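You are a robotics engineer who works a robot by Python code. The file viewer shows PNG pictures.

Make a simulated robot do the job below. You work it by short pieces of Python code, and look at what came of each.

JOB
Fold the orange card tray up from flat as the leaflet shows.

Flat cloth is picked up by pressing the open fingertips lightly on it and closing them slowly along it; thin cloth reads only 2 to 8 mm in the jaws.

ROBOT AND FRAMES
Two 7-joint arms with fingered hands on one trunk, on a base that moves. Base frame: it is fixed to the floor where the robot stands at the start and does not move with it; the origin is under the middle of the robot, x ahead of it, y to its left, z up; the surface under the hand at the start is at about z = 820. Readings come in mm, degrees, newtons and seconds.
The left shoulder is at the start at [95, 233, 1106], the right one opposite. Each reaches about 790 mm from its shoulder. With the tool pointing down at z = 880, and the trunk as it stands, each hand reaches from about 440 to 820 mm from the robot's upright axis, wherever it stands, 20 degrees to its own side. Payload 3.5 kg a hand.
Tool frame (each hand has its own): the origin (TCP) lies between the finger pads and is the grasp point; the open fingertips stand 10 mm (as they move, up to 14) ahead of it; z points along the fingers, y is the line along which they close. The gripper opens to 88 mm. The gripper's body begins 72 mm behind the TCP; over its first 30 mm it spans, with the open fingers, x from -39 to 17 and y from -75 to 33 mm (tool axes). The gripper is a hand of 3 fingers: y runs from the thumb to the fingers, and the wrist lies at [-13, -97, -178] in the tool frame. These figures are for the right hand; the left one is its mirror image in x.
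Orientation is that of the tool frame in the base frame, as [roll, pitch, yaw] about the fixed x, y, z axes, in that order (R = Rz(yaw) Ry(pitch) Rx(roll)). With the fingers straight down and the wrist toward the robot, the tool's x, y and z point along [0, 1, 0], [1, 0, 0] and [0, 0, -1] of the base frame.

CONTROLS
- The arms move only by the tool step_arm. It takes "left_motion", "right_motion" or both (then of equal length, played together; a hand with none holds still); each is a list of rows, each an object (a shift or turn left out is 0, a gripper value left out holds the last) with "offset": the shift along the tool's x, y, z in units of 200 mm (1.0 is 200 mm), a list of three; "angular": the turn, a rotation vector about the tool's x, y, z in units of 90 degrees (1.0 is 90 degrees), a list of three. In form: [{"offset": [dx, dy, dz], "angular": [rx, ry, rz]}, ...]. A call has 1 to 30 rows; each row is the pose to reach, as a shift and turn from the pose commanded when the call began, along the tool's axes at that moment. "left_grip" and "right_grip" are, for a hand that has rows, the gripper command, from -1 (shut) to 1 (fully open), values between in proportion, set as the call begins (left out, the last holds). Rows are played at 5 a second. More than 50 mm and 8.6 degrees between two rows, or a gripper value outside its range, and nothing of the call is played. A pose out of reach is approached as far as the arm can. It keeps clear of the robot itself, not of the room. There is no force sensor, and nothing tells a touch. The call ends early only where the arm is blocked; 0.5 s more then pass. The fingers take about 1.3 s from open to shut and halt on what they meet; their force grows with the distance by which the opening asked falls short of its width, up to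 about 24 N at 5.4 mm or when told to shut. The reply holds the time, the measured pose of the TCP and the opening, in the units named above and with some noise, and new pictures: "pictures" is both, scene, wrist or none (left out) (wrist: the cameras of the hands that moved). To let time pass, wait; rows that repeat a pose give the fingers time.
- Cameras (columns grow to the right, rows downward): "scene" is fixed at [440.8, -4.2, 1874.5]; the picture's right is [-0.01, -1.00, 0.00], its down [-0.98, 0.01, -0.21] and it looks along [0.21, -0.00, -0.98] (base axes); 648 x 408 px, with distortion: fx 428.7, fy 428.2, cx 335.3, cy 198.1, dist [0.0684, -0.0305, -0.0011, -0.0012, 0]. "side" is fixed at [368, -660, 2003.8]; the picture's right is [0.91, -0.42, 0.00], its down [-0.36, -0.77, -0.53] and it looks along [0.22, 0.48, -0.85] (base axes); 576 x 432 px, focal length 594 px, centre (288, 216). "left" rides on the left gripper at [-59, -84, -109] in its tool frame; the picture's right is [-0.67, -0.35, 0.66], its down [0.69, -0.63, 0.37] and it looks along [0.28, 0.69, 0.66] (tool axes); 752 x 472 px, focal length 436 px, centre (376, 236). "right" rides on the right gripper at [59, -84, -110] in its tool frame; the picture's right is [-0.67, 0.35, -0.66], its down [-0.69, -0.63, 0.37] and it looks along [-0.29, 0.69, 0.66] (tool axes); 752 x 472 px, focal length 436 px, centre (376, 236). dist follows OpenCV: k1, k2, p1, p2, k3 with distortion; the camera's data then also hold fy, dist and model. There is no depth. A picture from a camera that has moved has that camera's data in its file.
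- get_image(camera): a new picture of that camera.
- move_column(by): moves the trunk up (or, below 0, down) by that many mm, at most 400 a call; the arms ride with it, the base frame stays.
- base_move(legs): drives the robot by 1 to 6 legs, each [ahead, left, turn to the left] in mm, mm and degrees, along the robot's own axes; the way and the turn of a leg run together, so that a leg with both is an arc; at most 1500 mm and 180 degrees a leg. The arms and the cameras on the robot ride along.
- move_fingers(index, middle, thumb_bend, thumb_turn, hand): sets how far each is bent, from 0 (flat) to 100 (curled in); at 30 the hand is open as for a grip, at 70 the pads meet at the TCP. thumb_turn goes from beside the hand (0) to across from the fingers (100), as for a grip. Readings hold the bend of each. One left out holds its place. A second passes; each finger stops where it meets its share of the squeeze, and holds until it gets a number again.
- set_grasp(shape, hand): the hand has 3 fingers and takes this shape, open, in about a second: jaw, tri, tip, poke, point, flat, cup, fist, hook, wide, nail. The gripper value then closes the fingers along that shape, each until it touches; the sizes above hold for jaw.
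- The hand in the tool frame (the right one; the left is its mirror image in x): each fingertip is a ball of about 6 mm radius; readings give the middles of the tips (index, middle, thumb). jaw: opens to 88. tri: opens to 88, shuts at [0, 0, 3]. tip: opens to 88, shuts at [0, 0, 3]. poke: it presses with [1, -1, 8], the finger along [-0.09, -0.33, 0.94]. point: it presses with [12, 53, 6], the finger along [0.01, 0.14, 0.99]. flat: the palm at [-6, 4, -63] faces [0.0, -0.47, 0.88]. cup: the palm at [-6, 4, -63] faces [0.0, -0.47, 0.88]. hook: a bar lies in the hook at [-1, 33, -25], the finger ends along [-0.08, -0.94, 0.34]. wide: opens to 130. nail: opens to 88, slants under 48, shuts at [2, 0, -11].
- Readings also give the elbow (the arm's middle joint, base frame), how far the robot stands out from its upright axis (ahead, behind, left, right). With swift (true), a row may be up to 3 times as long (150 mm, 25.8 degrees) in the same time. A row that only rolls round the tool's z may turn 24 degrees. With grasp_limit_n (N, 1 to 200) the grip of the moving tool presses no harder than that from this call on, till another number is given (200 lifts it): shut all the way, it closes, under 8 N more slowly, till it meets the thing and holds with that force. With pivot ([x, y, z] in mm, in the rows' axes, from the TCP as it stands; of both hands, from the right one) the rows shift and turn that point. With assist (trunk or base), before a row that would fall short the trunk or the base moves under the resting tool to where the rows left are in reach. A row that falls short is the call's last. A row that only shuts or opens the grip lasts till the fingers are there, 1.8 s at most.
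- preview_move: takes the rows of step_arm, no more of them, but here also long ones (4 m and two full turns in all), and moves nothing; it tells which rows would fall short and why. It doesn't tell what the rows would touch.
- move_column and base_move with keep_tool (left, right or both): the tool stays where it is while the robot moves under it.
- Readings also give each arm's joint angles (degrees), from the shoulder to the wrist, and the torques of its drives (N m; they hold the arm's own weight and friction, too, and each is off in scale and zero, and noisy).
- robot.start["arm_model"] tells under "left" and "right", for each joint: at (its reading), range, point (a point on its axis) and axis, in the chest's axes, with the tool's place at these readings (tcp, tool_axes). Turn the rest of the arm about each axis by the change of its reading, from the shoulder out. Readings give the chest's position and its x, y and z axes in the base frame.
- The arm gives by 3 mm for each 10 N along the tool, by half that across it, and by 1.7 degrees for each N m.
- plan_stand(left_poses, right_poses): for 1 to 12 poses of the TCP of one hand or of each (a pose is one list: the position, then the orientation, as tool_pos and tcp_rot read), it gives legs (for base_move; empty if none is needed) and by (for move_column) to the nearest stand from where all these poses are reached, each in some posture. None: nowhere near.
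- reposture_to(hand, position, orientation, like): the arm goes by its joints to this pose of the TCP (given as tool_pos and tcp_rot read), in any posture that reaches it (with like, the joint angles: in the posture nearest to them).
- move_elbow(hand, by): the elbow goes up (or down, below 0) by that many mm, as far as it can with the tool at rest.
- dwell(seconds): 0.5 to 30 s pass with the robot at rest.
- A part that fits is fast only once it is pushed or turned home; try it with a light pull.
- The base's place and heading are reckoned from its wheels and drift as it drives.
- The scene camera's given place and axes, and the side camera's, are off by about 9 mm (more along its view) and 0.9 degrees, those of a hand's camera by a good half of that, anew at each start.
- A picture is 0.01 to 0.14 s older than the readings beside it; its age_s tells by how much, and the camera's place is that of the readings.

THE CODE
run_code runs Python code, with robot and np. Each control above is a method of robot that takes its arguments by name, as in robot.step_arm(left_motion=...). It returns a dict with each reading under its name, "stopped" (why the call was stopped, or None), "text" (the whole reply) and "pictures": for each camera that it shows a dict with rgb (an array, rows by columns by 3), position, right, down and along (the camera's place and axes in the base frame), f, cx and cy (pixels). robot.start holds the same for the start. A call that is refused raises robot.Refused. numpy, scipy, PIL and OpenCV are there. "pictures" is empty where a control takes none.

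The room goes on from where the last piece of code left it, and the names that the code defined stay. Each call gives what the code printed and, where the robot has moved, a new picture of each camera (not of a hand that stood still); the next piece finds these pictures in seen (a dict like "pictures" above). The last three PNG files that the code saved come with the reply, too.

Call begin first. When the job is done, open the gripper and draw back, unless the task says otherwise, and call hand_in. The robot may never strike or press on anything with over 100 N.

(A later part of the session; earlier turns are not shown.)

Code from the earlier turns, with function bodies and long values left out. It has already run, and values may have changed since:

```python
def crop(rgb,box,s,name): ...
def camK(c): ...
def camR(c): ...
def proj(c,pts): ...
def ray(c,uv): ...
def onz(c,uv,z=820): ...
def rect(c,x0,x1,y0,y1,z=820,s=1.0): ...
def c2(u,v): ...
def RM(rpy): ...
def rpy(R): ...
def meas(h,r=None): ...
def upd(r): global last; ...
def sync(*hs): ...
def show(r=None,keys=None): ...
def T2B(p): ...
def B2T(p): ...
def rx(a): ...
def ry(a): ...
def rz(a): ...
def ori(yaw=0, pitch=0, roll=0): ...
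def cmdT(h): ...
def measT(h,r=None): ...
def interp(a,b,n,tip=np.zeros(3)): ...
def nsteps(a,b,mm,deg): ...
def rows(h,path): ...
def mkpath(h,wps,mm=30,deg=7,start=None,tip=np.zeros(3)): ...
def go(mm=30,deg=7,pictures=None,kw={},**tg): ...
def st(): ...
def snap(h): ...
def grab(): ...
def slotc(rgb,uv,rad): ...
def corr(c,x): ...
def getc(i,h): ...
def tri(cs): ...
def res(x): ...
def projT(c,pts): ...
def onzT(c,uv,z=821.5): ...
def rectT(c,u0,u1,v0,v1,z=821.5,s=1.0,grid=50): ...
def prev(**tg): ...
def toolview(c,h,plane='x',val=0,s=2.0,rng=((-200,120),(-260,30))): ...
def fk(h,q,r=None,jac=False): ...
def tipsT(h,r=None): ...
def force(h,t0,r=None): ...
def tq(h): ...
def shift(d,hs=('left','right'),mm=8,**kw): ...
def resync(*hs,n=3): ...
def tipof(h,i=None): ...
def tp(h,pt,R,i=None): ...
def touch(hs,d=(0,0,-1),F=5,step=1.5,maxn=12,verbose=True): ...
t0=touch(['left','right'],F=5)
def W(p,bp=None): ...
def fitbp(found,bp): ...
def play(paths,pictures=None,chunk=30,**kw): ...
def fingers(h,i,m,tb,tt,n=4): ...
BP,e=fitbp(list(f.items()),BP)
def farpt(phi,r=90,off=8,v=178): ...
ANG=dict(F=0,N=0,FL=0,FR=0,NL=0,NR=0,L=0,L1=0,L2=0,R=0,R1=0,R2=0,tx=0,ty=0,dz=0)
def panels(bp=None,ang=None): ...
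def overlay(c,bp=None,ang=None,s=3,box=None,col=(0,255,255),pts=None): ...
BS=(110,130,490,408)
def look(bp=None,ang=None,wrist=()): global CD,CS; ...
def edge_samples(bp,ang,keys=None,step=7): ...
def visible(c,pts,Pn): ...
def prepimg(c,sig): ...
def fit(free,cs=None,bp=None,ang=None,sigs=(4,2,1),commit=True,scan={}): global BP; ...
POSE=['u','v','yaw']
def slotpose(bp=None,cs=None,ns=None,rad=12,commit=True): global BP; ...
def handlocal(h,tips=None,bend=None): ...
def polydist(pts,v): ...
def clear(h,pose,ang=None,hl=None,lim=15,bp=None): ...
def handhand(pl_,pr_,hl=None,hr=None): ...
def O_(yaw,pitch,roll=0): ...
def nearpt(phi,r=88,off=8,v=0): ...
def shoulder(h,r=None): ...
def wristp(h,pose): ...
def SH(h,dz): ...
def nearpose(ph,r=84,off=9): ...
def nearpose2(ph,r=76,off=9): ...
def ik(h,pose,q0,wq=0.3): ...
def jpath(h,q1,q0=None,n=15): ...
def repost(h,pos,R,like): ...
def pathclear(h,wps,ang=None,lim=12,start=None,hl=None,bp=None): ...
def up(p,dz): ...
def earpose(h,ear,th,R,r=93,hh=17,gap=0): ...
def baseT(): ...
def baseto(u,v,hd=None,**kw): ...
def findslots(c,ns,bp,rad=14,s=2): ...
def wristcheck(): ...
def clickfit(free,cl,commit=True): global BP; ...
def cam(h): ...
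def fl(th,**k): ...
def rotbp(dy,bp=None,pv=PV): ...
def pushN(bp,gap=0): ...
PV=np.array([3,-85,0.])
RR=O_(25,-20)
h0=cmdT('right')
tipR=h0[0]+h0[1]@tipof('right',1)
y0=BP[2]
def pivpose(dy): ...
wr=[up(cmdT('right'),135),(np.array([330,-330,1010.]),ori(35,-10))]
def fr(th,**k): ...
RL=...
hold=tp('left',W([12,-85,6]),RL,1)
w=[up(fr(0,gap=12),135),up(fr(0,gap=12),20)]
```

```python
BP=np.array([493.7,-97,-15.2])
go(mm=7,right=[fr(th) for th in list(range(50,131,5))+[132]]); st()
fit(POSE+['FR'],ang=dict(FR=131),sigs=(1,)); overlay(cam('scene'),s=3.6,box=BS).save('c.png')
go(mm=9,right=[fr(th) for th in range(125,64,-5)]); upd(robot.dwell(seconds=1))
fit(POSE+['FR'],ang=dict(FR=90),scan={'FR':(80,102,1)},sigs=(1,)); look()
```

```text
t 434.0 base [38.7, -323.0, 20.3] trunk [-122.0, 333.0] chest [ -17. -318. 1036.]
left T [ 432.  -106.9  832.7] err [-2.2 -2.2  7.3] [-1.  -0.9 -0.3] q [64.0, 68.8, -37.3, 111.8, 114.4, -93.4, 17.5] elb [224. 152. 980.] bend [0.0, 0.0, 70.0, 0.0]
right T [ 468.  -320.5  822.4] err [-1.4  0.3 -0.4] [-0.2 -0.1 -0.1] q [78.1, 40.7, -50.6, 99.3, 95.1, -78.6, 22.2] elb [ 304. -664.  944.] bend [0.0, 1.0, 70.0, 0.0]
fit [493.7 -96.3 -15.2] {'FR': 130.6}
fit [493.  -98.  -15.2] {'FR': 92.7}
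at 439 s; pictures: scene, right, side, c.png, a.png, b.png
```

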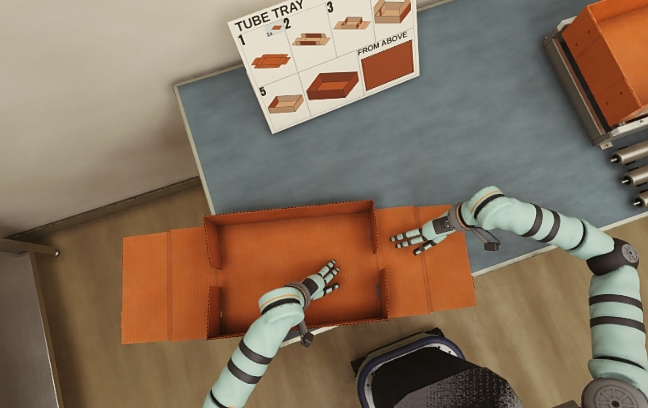

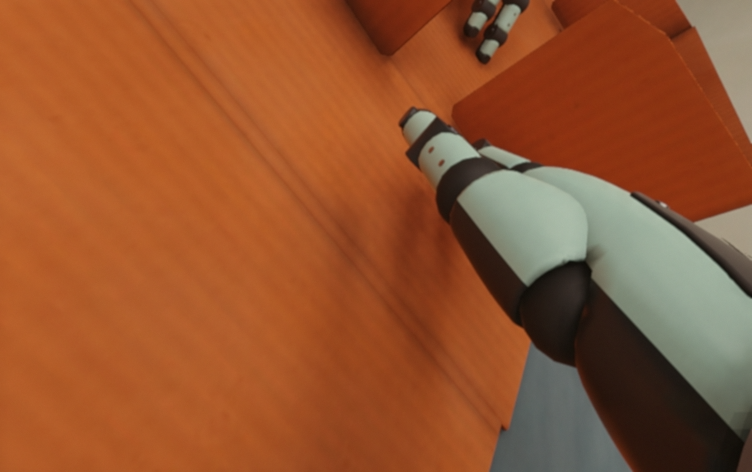

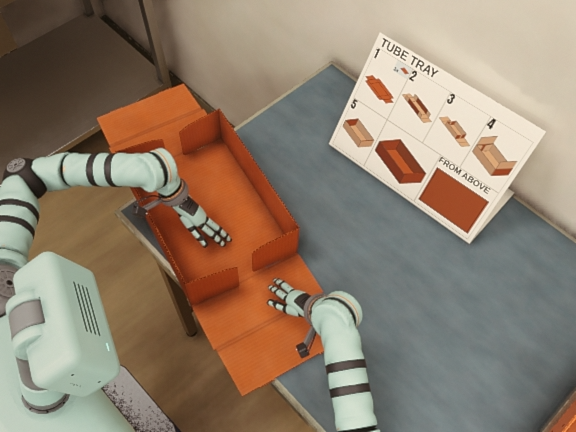

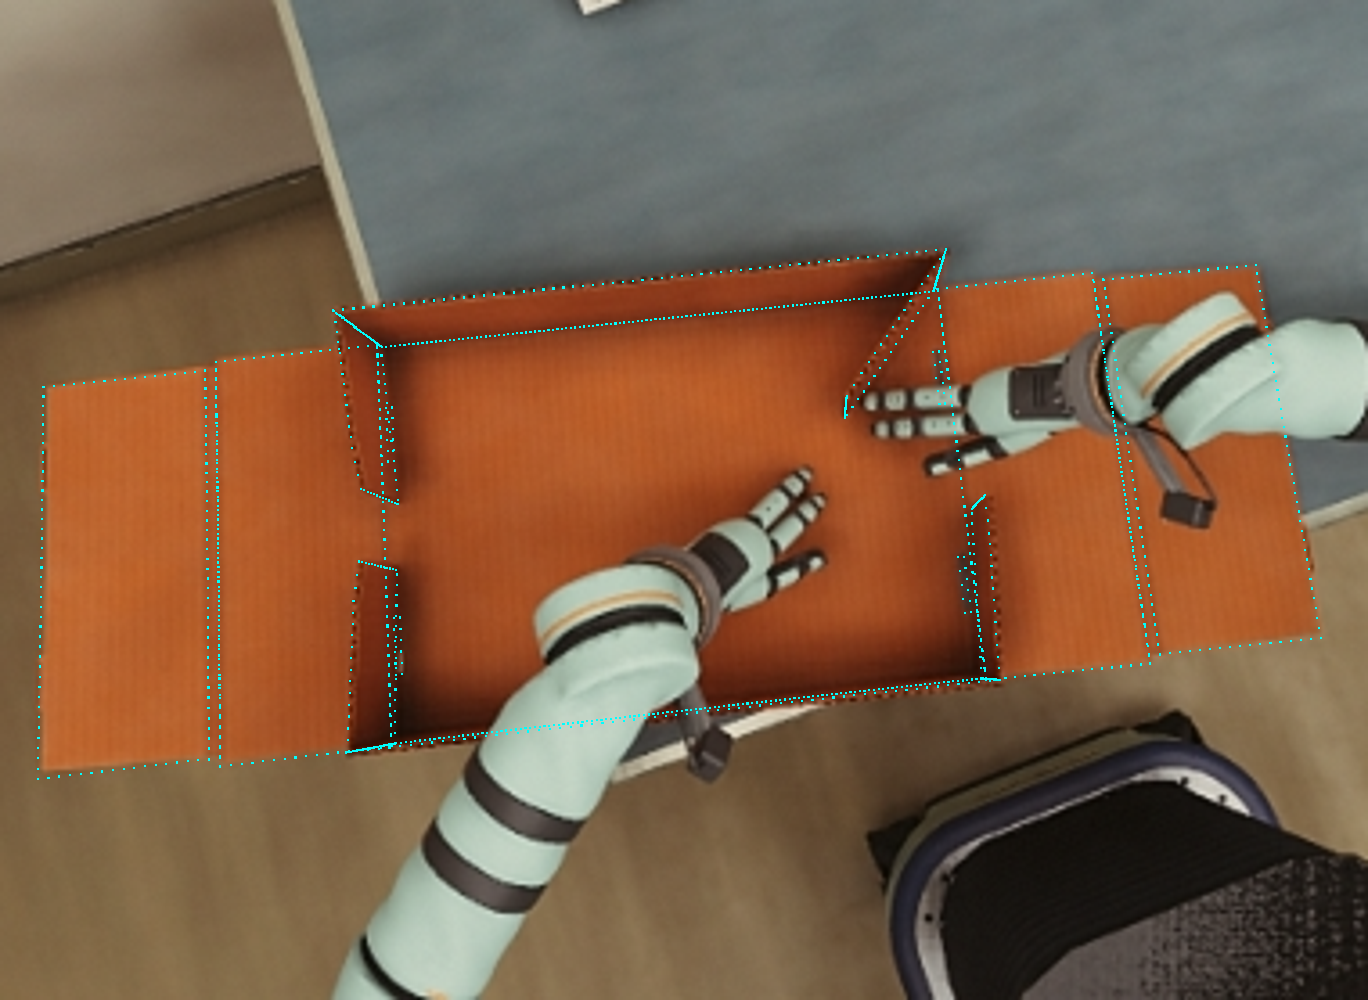

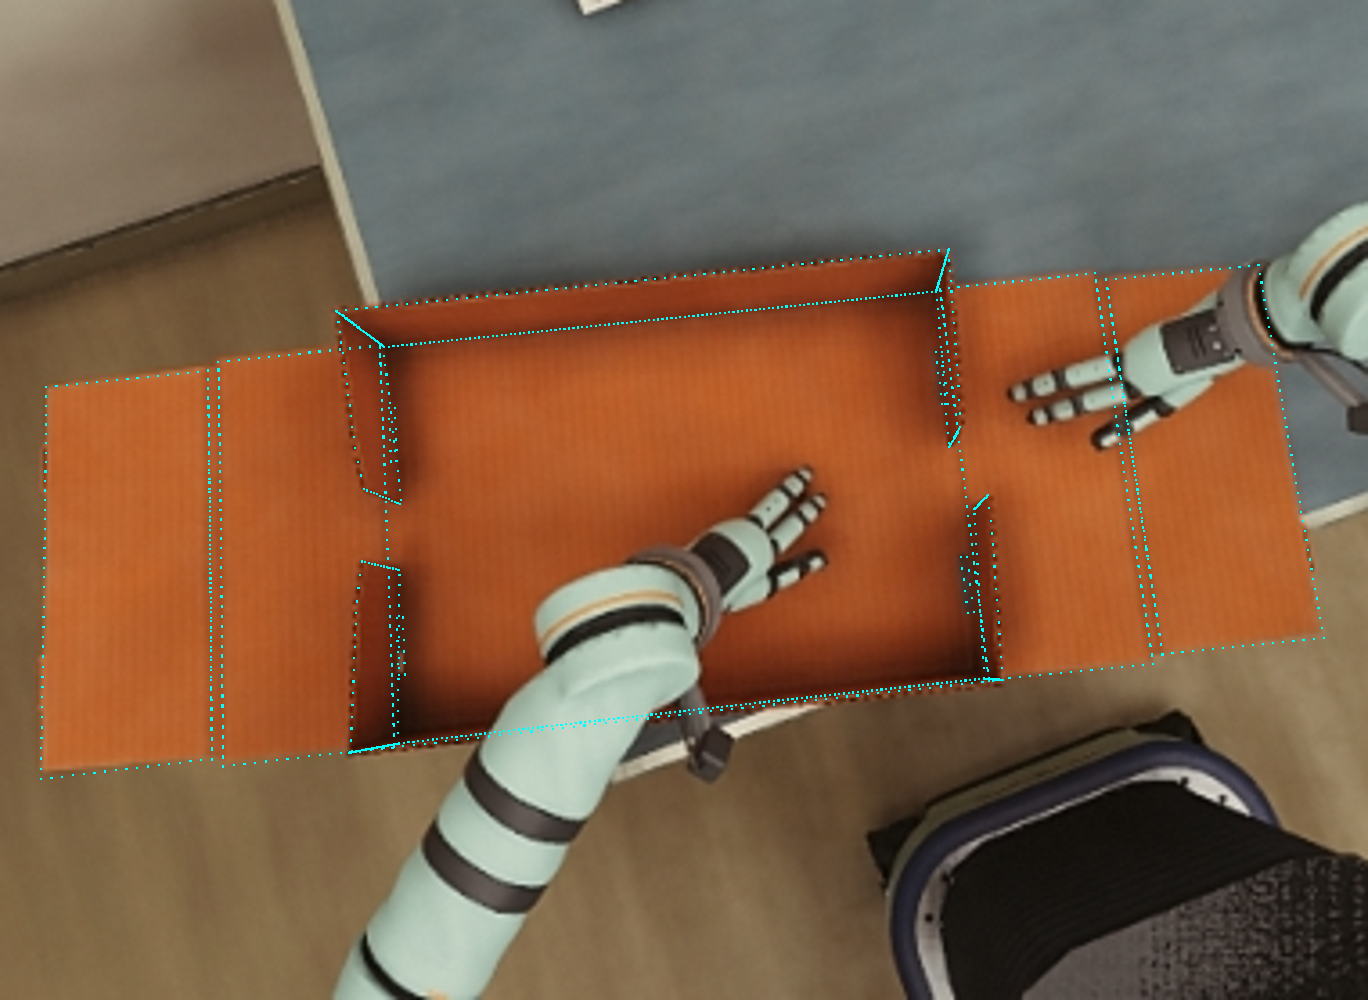

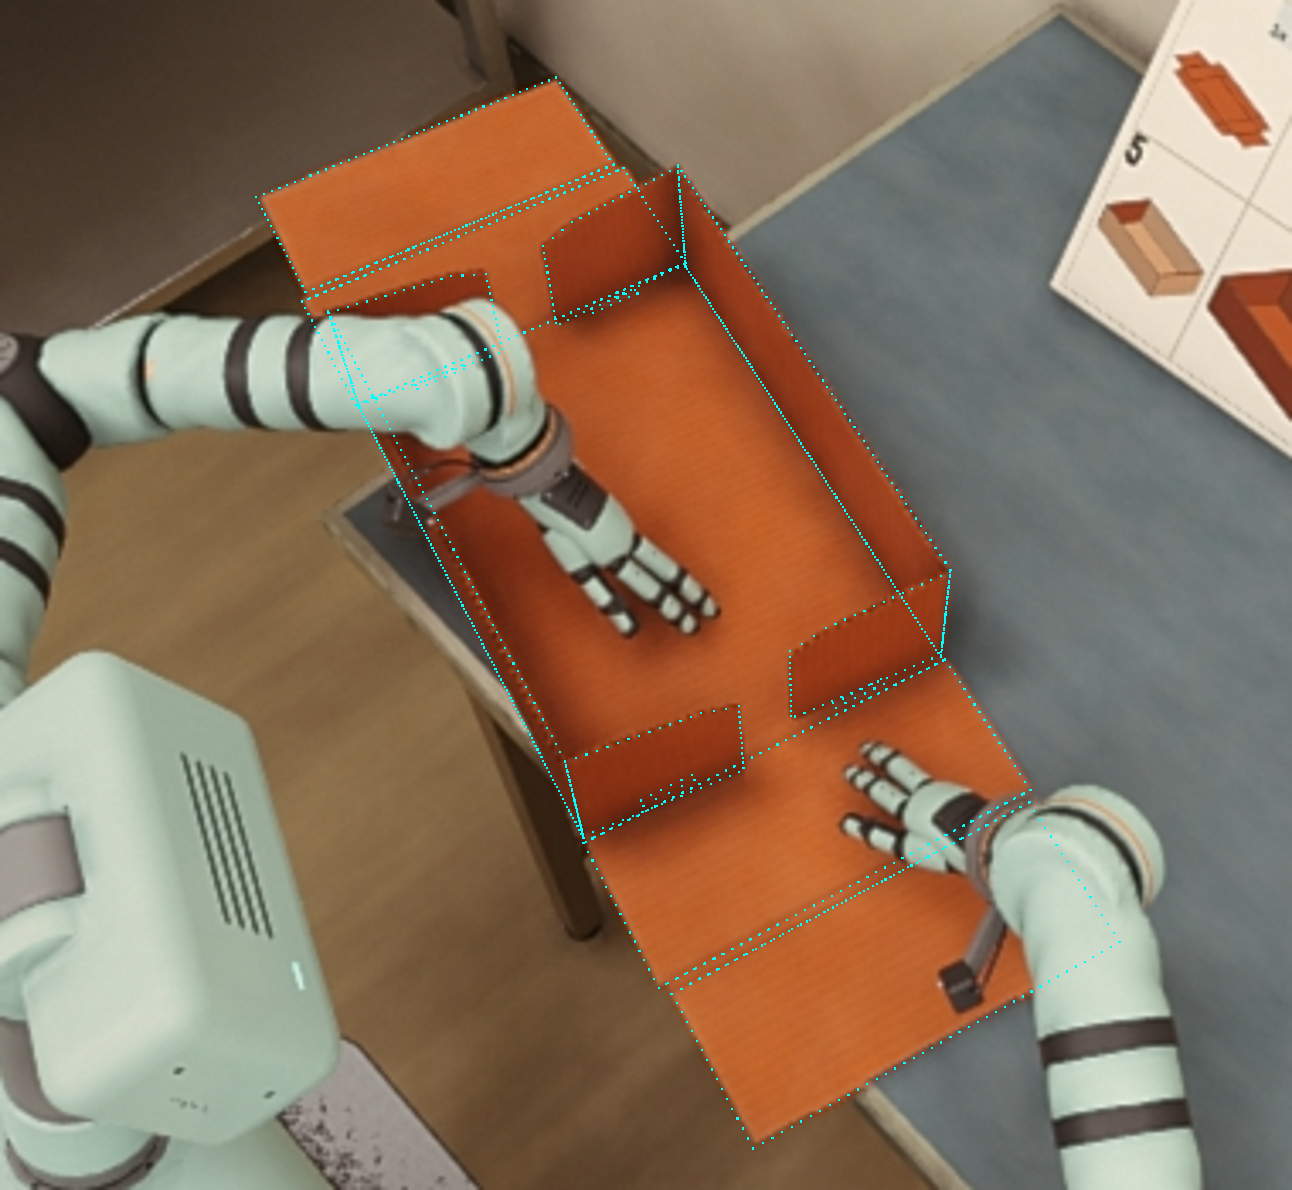

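```python
BP=np.array([493.5,-97,-15.2])
def nr(th,**k): return earpose('right','NR',th,O_(np.interp(th,[65,135],[85,100]),0),**k)
for th in(70,90,115,130):
    p=nr(th); print(th,clear('right',p,dict(NR=th)),handhand(measT('left'),p),round(np.linalg.norm(wristp('right',p)-shoulder('right'))))
print(pathclear('right',[nr(68)]))
if prev(right=[nr(th) for th in(68,90,130)]):
    go(mm=12,right=nr(68)); go(mm=8,right=[nr(th) for th in list(range(75,126,5))+[129]])
    fit(['NR'],ang=dict(NR=129),sigs=(1,))
    go(mm=9,right=[nr(th) for th in range(120,64,-5)]); upd(robot.dwell(seconds=1))
    fit(['NR'],ang=dict(NR=90),scan={'NR':(82,102,1)},sigs=(1,)); look(); st()
```

```text
70 {'fing:NR': 3, 'fing:R': 11, 'fing:table': 14} (128, 'fing', 'fing') 322
90 {'fing:floor': 12, 'fing:NR': 3, 'fing:R': 11, 'fing:table': 14} (96, 'fing', 'fing') 356
115 {'fing:floor': 11, 'fing:NR': 3, 'fing:table': 14} (59, 'thumb', 'fing') 389
130 {'fing:floor': 11, 'thumb:NR': 15, 'fing:NR': 0, 'fing:table': 14} (39, 'thumb', 'fing') 402
{'fing:R': 11}
['every row is in reach']
fit [493.5 -97.  -15.2] {'NR': 131.7}
fit [493.5 -97.  -15.2] {'NR': 94.5}
t 449.5 base [38.7, -323.0, 20.3] trunk [-122.0, 333.0] chest [ -16. -318. 1034.]
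left T [ 432.  -107.   832.8] err [-2.2 -2.3  7.4] [-1.1 -1.  -0.3] q [64.1, 68.9, -37.2, 111.9, 114.6, -93.4, 17.5] elb [227. 154. 978.] bend [0.0, 0.0, 70.0, 0.0]
right T [ 343.5 -391.9  823.6] err [-2.2 -0.4 -0.4] [-0.2  0.1 -0.1] q [67.5, 60.3, -47.8, 132.2, 94.0, -76.7, 33.8] elb [ 247. -759.  952.] bend [0.0, 0.0, 70.0, 0.0]
at 449 s; pictures: scene, right, side, a.png, b.png
```

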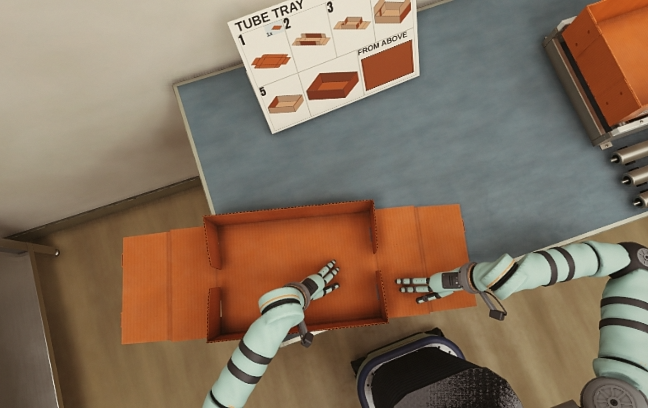

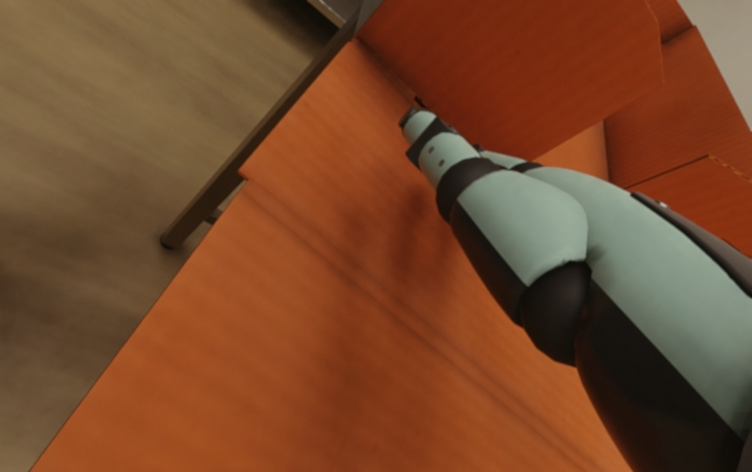

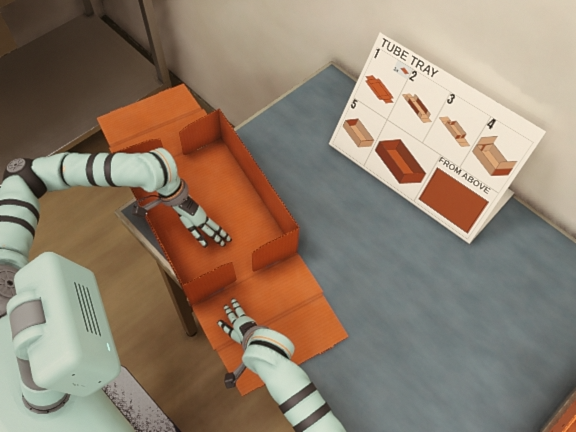

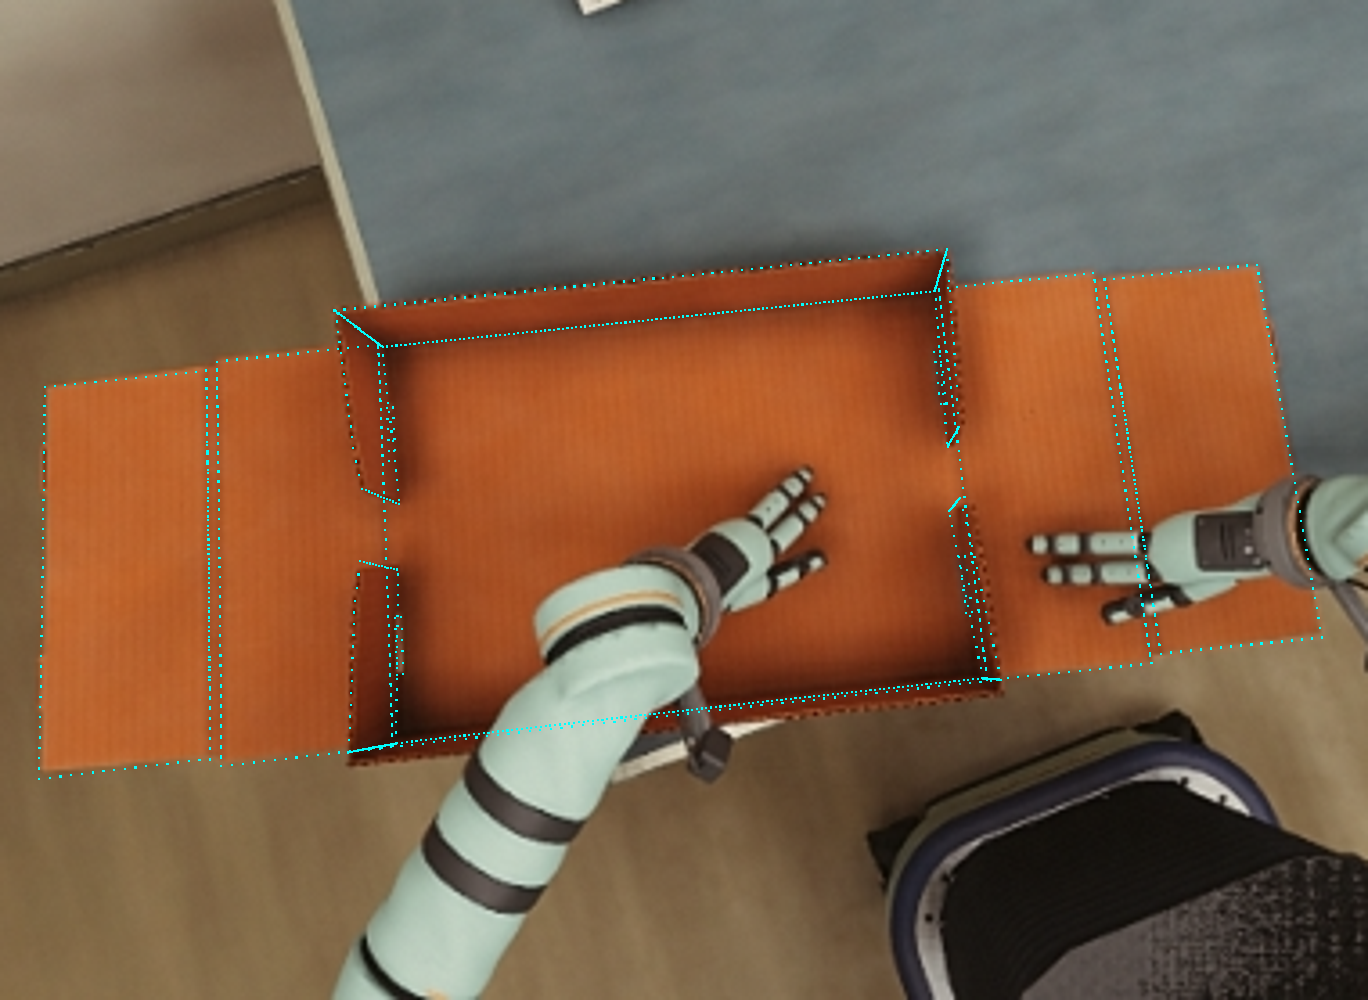

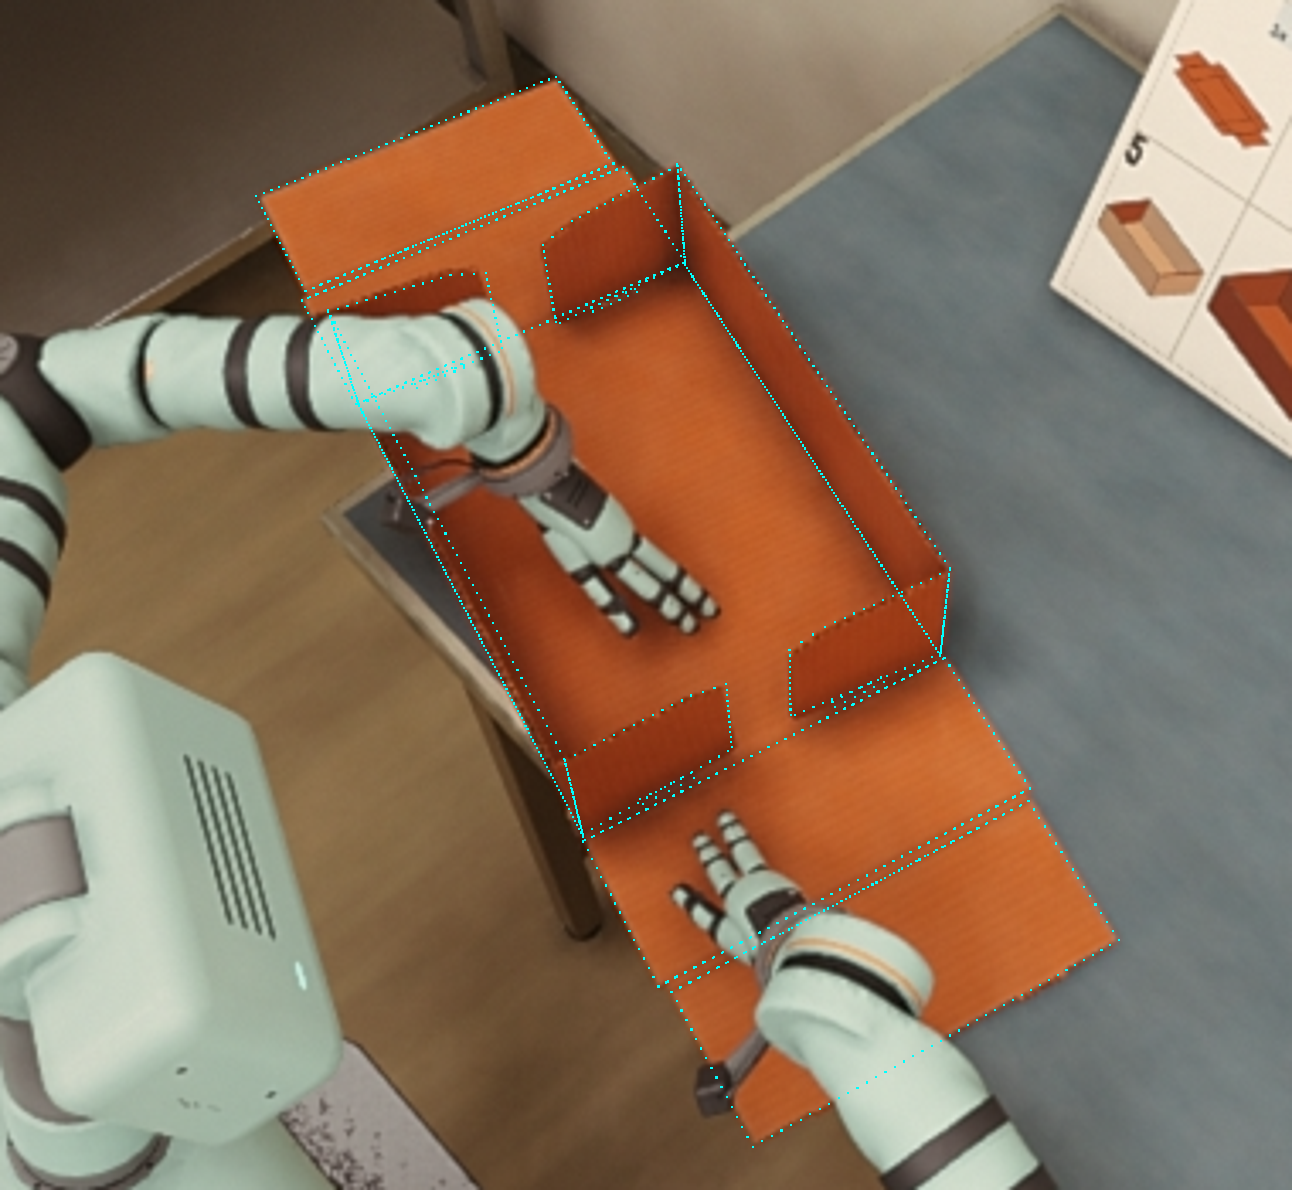

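```python
ANG.update(N=88.5)
go(mm=15,right=[(cmdT('right')[0]+[0,-30,60],cmdT('right')[1])])
baseto(-195,-300,keep_tool='both'); upd(robot.move_column(by=65,keep_tool='both')); resync('right',n=2); st()
fit(POSE,sigs=(1.5,1)); wristcheck()
def endpose(h,end,ph,R,r=86,off=9,ub=0,i=1):
    t=1 if end=='L' else -1; a=np.radians(ph)
    return tp(h,W([ub,t*(193+r*np.cos(a)+off*np.sin(a)),r*np.sin(a)-off*np.cos(a)]),R,i)
def er(ph,ub=None,off=None):
    return endpose('right','R',ph,O_(np.interp(ph,[0,30,70],[40,48,75]),np.interp(ph,[0,30,90],[34,30,15])),r=np.interp(ph,[0,40,90],[88,84,80]),off=np.interp(ph,[0,40],[14,9]) if off is None else off,ub=np.interp(ph,[0,25,60],[-108,-100,-30]) if ub is None else ub)
for ph in(0,10,20,30,45,60,75,90):
    p=er(ph); print(ph,clear('right',p,dict(R=ph)),handhand(measT('left'),p),round(np.linalg.norm(wristp('right',p)-shoulder('right'))))
w=[up(er(0,ub=-165,off=-40),40),er(0,ub=-160,off=24),er(0,off=24)]
print(pathclear('right',w))
prev(right=w+[er(p) for p in(0,30,60,90)])
```

```text
base None [-197.1 -300.1   -0.5]
t 456.8 base [-79.3, -350.1, 20.0] trunk [-187.0, 268.0] chest [-162. -302. 1104.]
left T [ 434.4 -109.1  832.4] err [ 0.1 -4.5  7. ] [-1.1 -0.9 -0.2] q [70.0, 42.6, -43.7, 64.9, 105.5, -90.4, -8.6] elb [ 155.   61. 1016.] bend [0.0, 0.0, 70.0, 0.0]
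right T [ 345.7 -422.8  881.2] err [ 0.4 -0.2  0.6] [-0.  0.  0.] q [65.6, 52.9, -45.8, 97.4, 107.7, -76.5, 1.1] elb [ 118. -718. 1020.] bend [0.0, 0.0, 70.0, 0.0]
fit [492.9 -97.7 -15.4] {}
left {}
right {'NR': array([-3.4, -1.9])}
0 {'fing:R': 0, 'prox:R': 5, 'fing:R1': 1, 'prox:R1': 7, 'fing:R2': 4, 'prox:R2': 7} (193, 'thumb', 'fing') 363
10 {'fing:R': 0, 'prox:R': 6, 'fing:R1': 2, 'prox:R1': 5, 'fing:R2': 2, 'prox:R2': 4, 'fing:table': 13} (189, 'thumb', 'fing') 350
20 {'fing:R': -1, 'prox:R': 7, 'fing:R1': 4, 'prox:R1': 5, 'fing:R2': 4, 'prox:R2': 5} (184, 'thumb', 'fing') 340
30 {'fing:R': -2, 'prox:R': 2, 'fing:R1': 3, 'prox:R1': 3, 'fing:R2': 6, 'prox:R2': 6} (174, 'thumb', 'fing') 340
45 {'thumb:R': 10, 'fing:R': -1, 'prox:R': 9, 'thumb:R1': 12, 'fing:R1': 6, 'prox:R1': 9, 'fing:R2': 9, 'prox:R2': 9} (156, 'thumb', 'fing') 368
60 {'fing:R': 1, 'fing:R1': 11} (141, 'thumb', 'fing') 416
75 {'fing:R': 3} (125, 'thumb', 'fing') 438
90 {'fing:NR': 14, 'fing:R': 3} (106, 'thumb', 'fing') 444
{'fing:R': 9, 'prox:R': 11, 'fing:R1': 10, 'fing:R2': 11}
['every row is in reach']
at 457 s; pictures: scene, right, side
```

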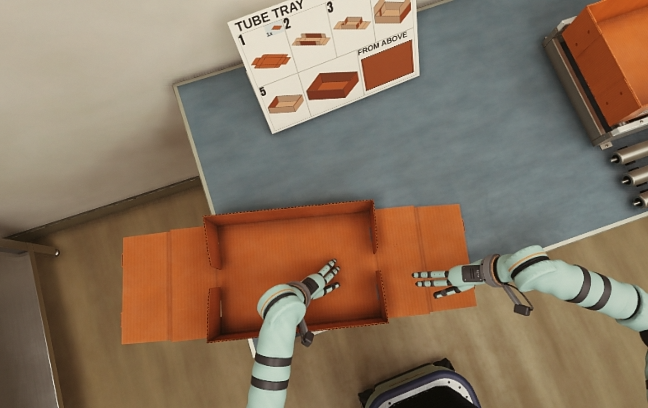

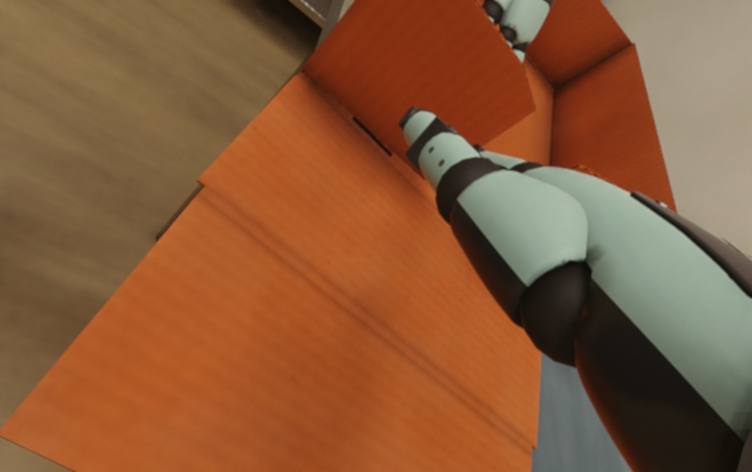

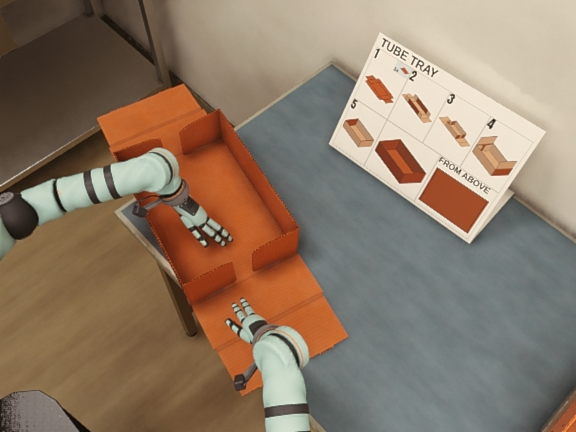

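```python
DRIFT=np.array([-3.5,-3,0.]); BP=np.array([491.7,-98.3,-15.3])
w=[up(er(0,ub=-165,off=-40),40),er(0,ub=-162,off=0)]
go(mm=20,right=w); resync('right',n=2)
go(mm=10,right=[er(0,ub=-160,off=24),er(0,off=24)])
go(mm=6,right=[er(p) for p in range(0,46,5)]); st()
fit(POSE+['R','R2'],ang=dict(R=45),scan={'R':(30,55,1)},sigs=(1.5,1)); look()
```

```text
t 469.5 base [-79.3, -350.1, 20.0] trunk [-187.0, 268.0] chest [-164. -302. 1108.]
left T [ 434.  -107.8  832. ] err [-0.2 -3.1  6.6] [-1.4 -1.2 -0.1] q [69.7, 42.3, -43.6, 64.3, 105.1, -89.7, -9.2] elb [ 153.   59. 1016.] bend [1.0, 2.0, 70.0, 0.0]
right T [ 306.1 -375.5  824.1] err [-0.4 -1.3  0.9] [0.1 0.  0.1] q [45.4, 54.9, -53.7, 119.4, 30.4, -40.0, 54.5] elb [  52. -751.  962.] bend [0.0, 0.0, 70.0, 0.0]
fit [493.4 -94.  -15.5] {'R': 43.2, 'R2': 2.6}
at 470 s; pictures: scene, right, left, side, a.png, b.png
```

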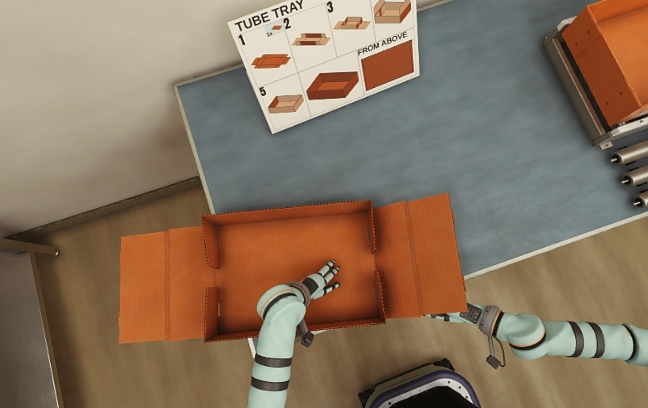

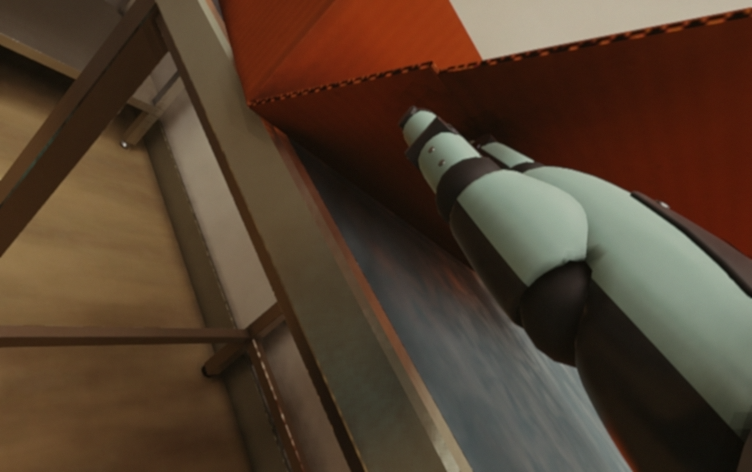

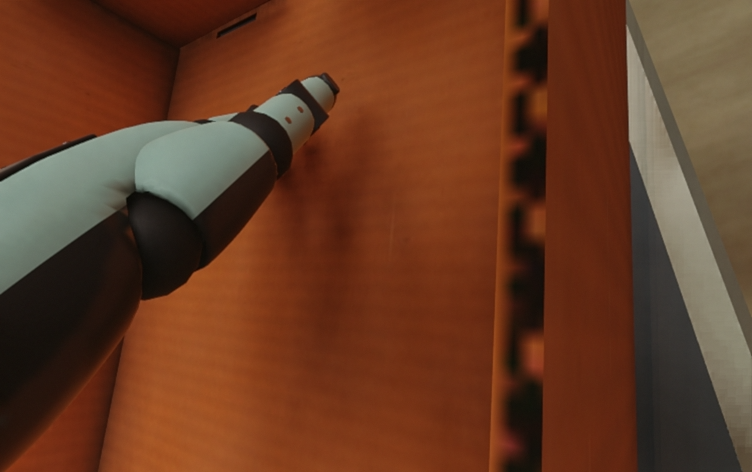

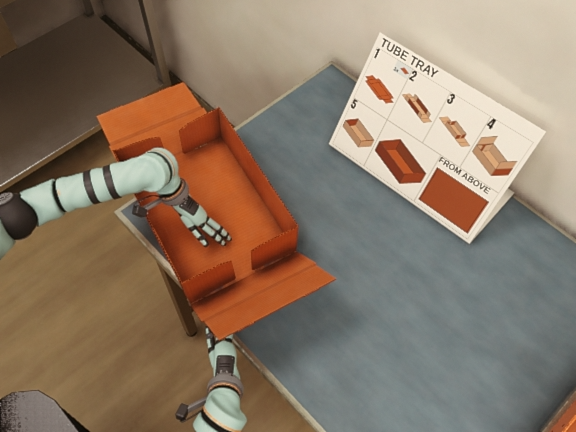

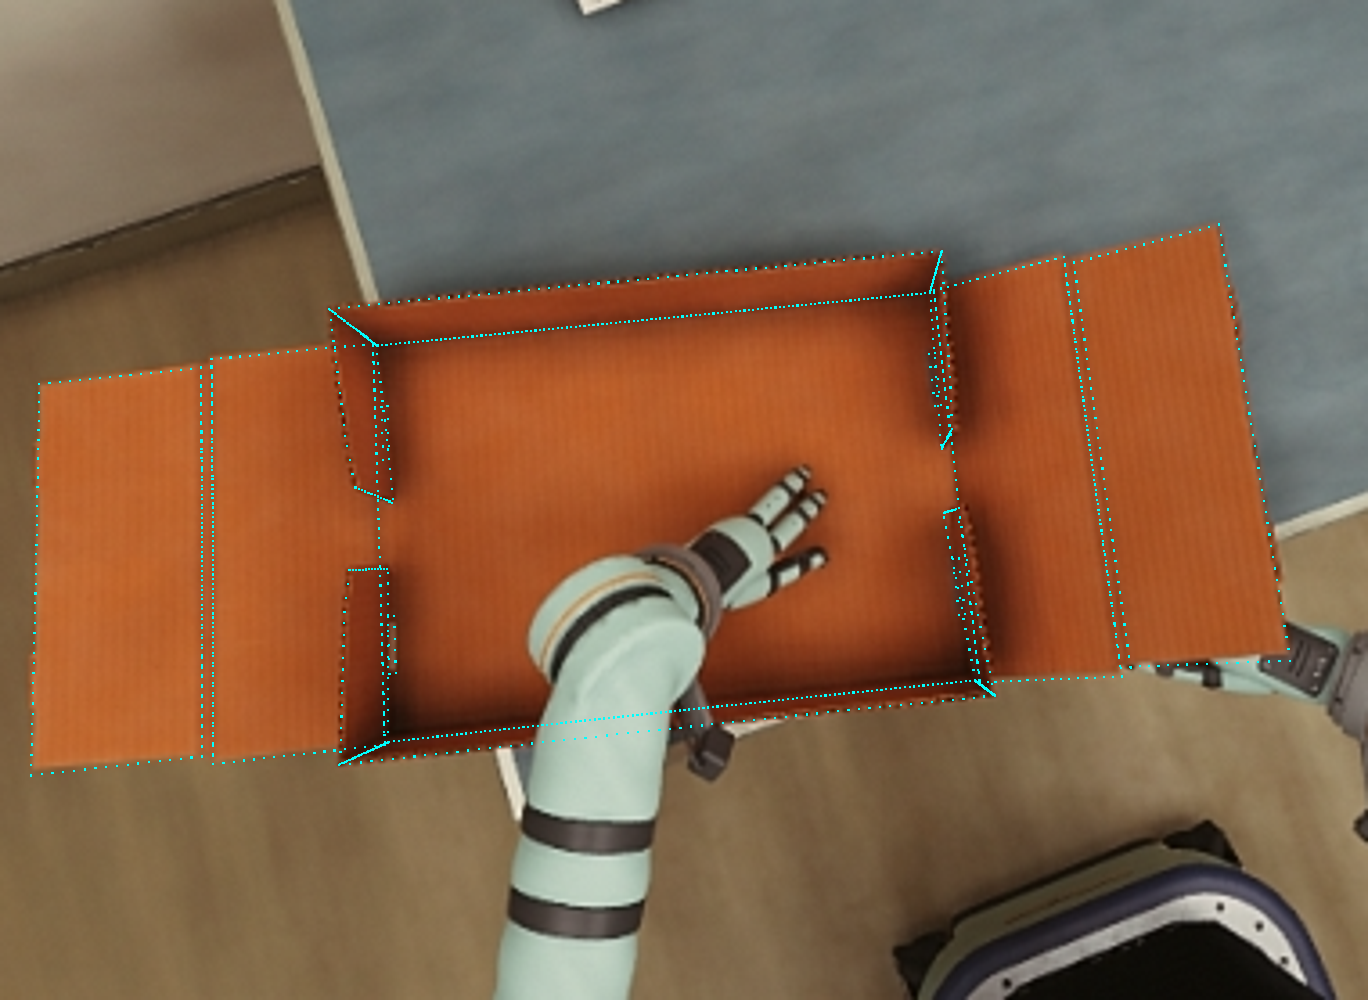

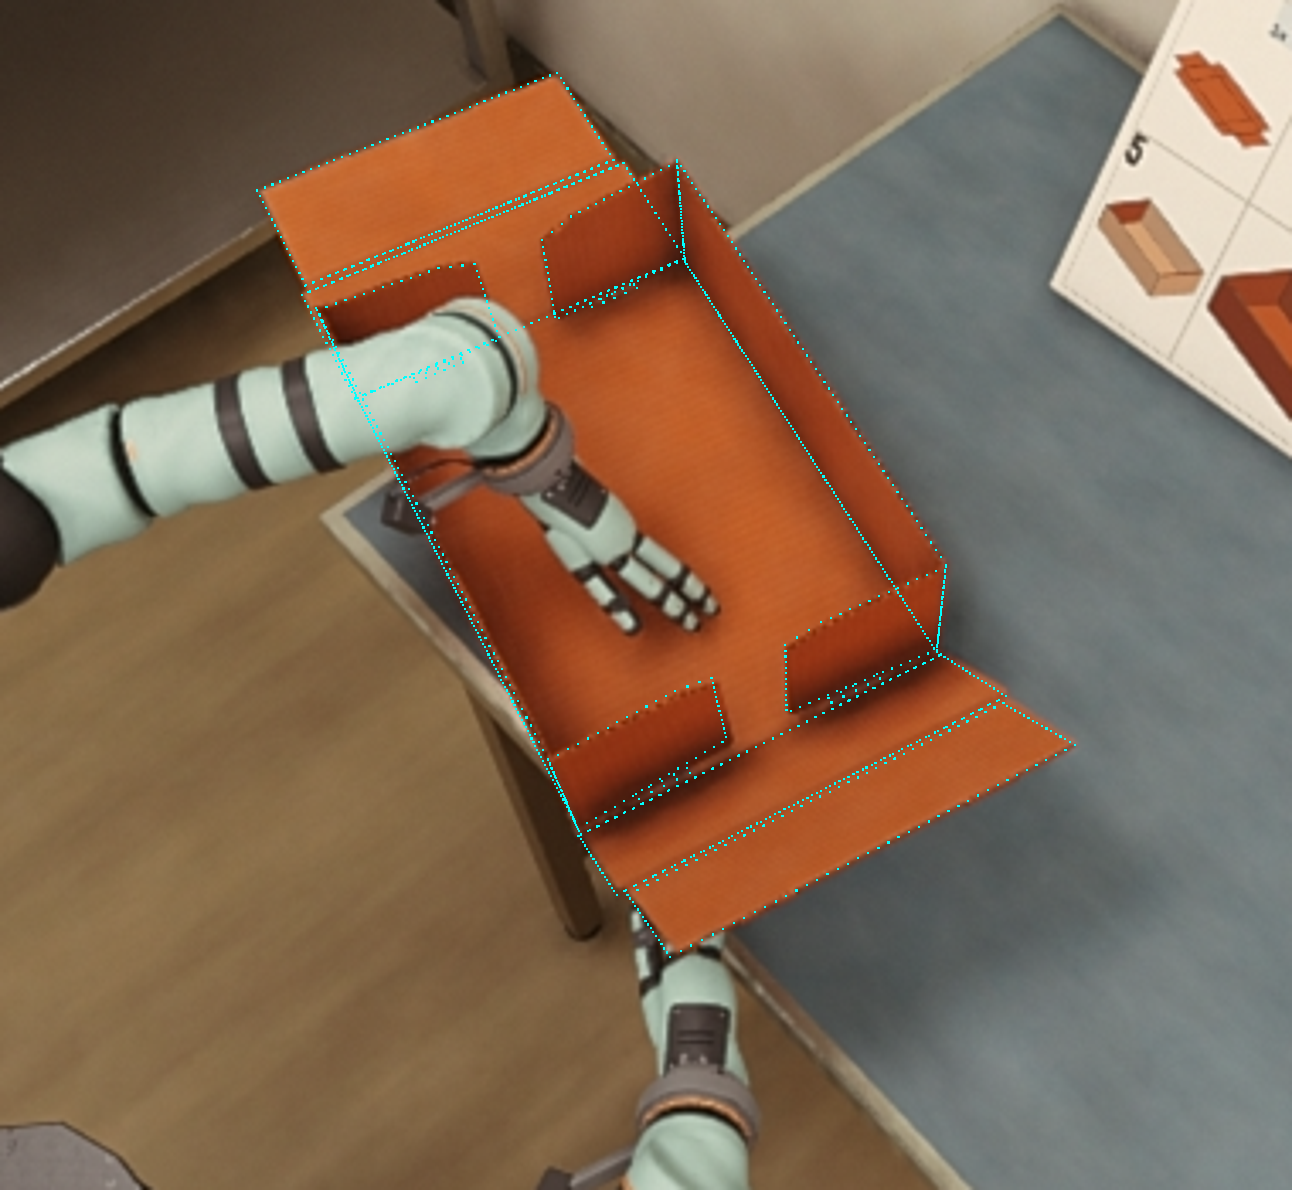

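```python
ANG.update(R2=0)
shift([0,0,-2.5],['left'])
go(mm=6,right=[er(p) for p in range(50,91,5)]); st(); print(tipsT('right'))
fit(POSE+['R','R2'],ang=dict(R=88),scan={'R':(75,95,1)},sigs=(1.5,1)); look(wrist=('left','right'))
```

```text
t 475.0 base [-79.3, -350.1, 20.0] trunk [-187.0, 268.0] chest [-164. -302. 1108.]
left T [ 434.5 -109.2  832.1] err [ 0.2 -4.5  9.2] [-1.7 -1.4  0. ] q [69.4, 42.2, -43.4, 64.3, 104.9, -89.2, -9.6] elb [ 152.   58. 1015.] bend [1.0, 0.0, 70.0, 0.0]
right T [ 360.8 -348.8  866.2] err [-0.9 -2.9  1.2] [ 0.2  0.2 -0.2] q [97.0, 55.9, -99.9, 100.2, 84.5, -13.1, 16.7] elb [ 157. -689. 1141.] bend [0.0, 0.0, 70.0, 0.0]
[[ 389.25928285 -280.92760978  907.26954364]
 [ 410.59744945 -282.81806542  909.66929854]
 [ 349.141478   -301.78332369  917.33040499]]
fit [495.9 -92.1 -15.8] {'R': 86.7, 'R2': 0.4}
at 475 s; pictures: scene, right, side, a.png, b.png, c.png
```

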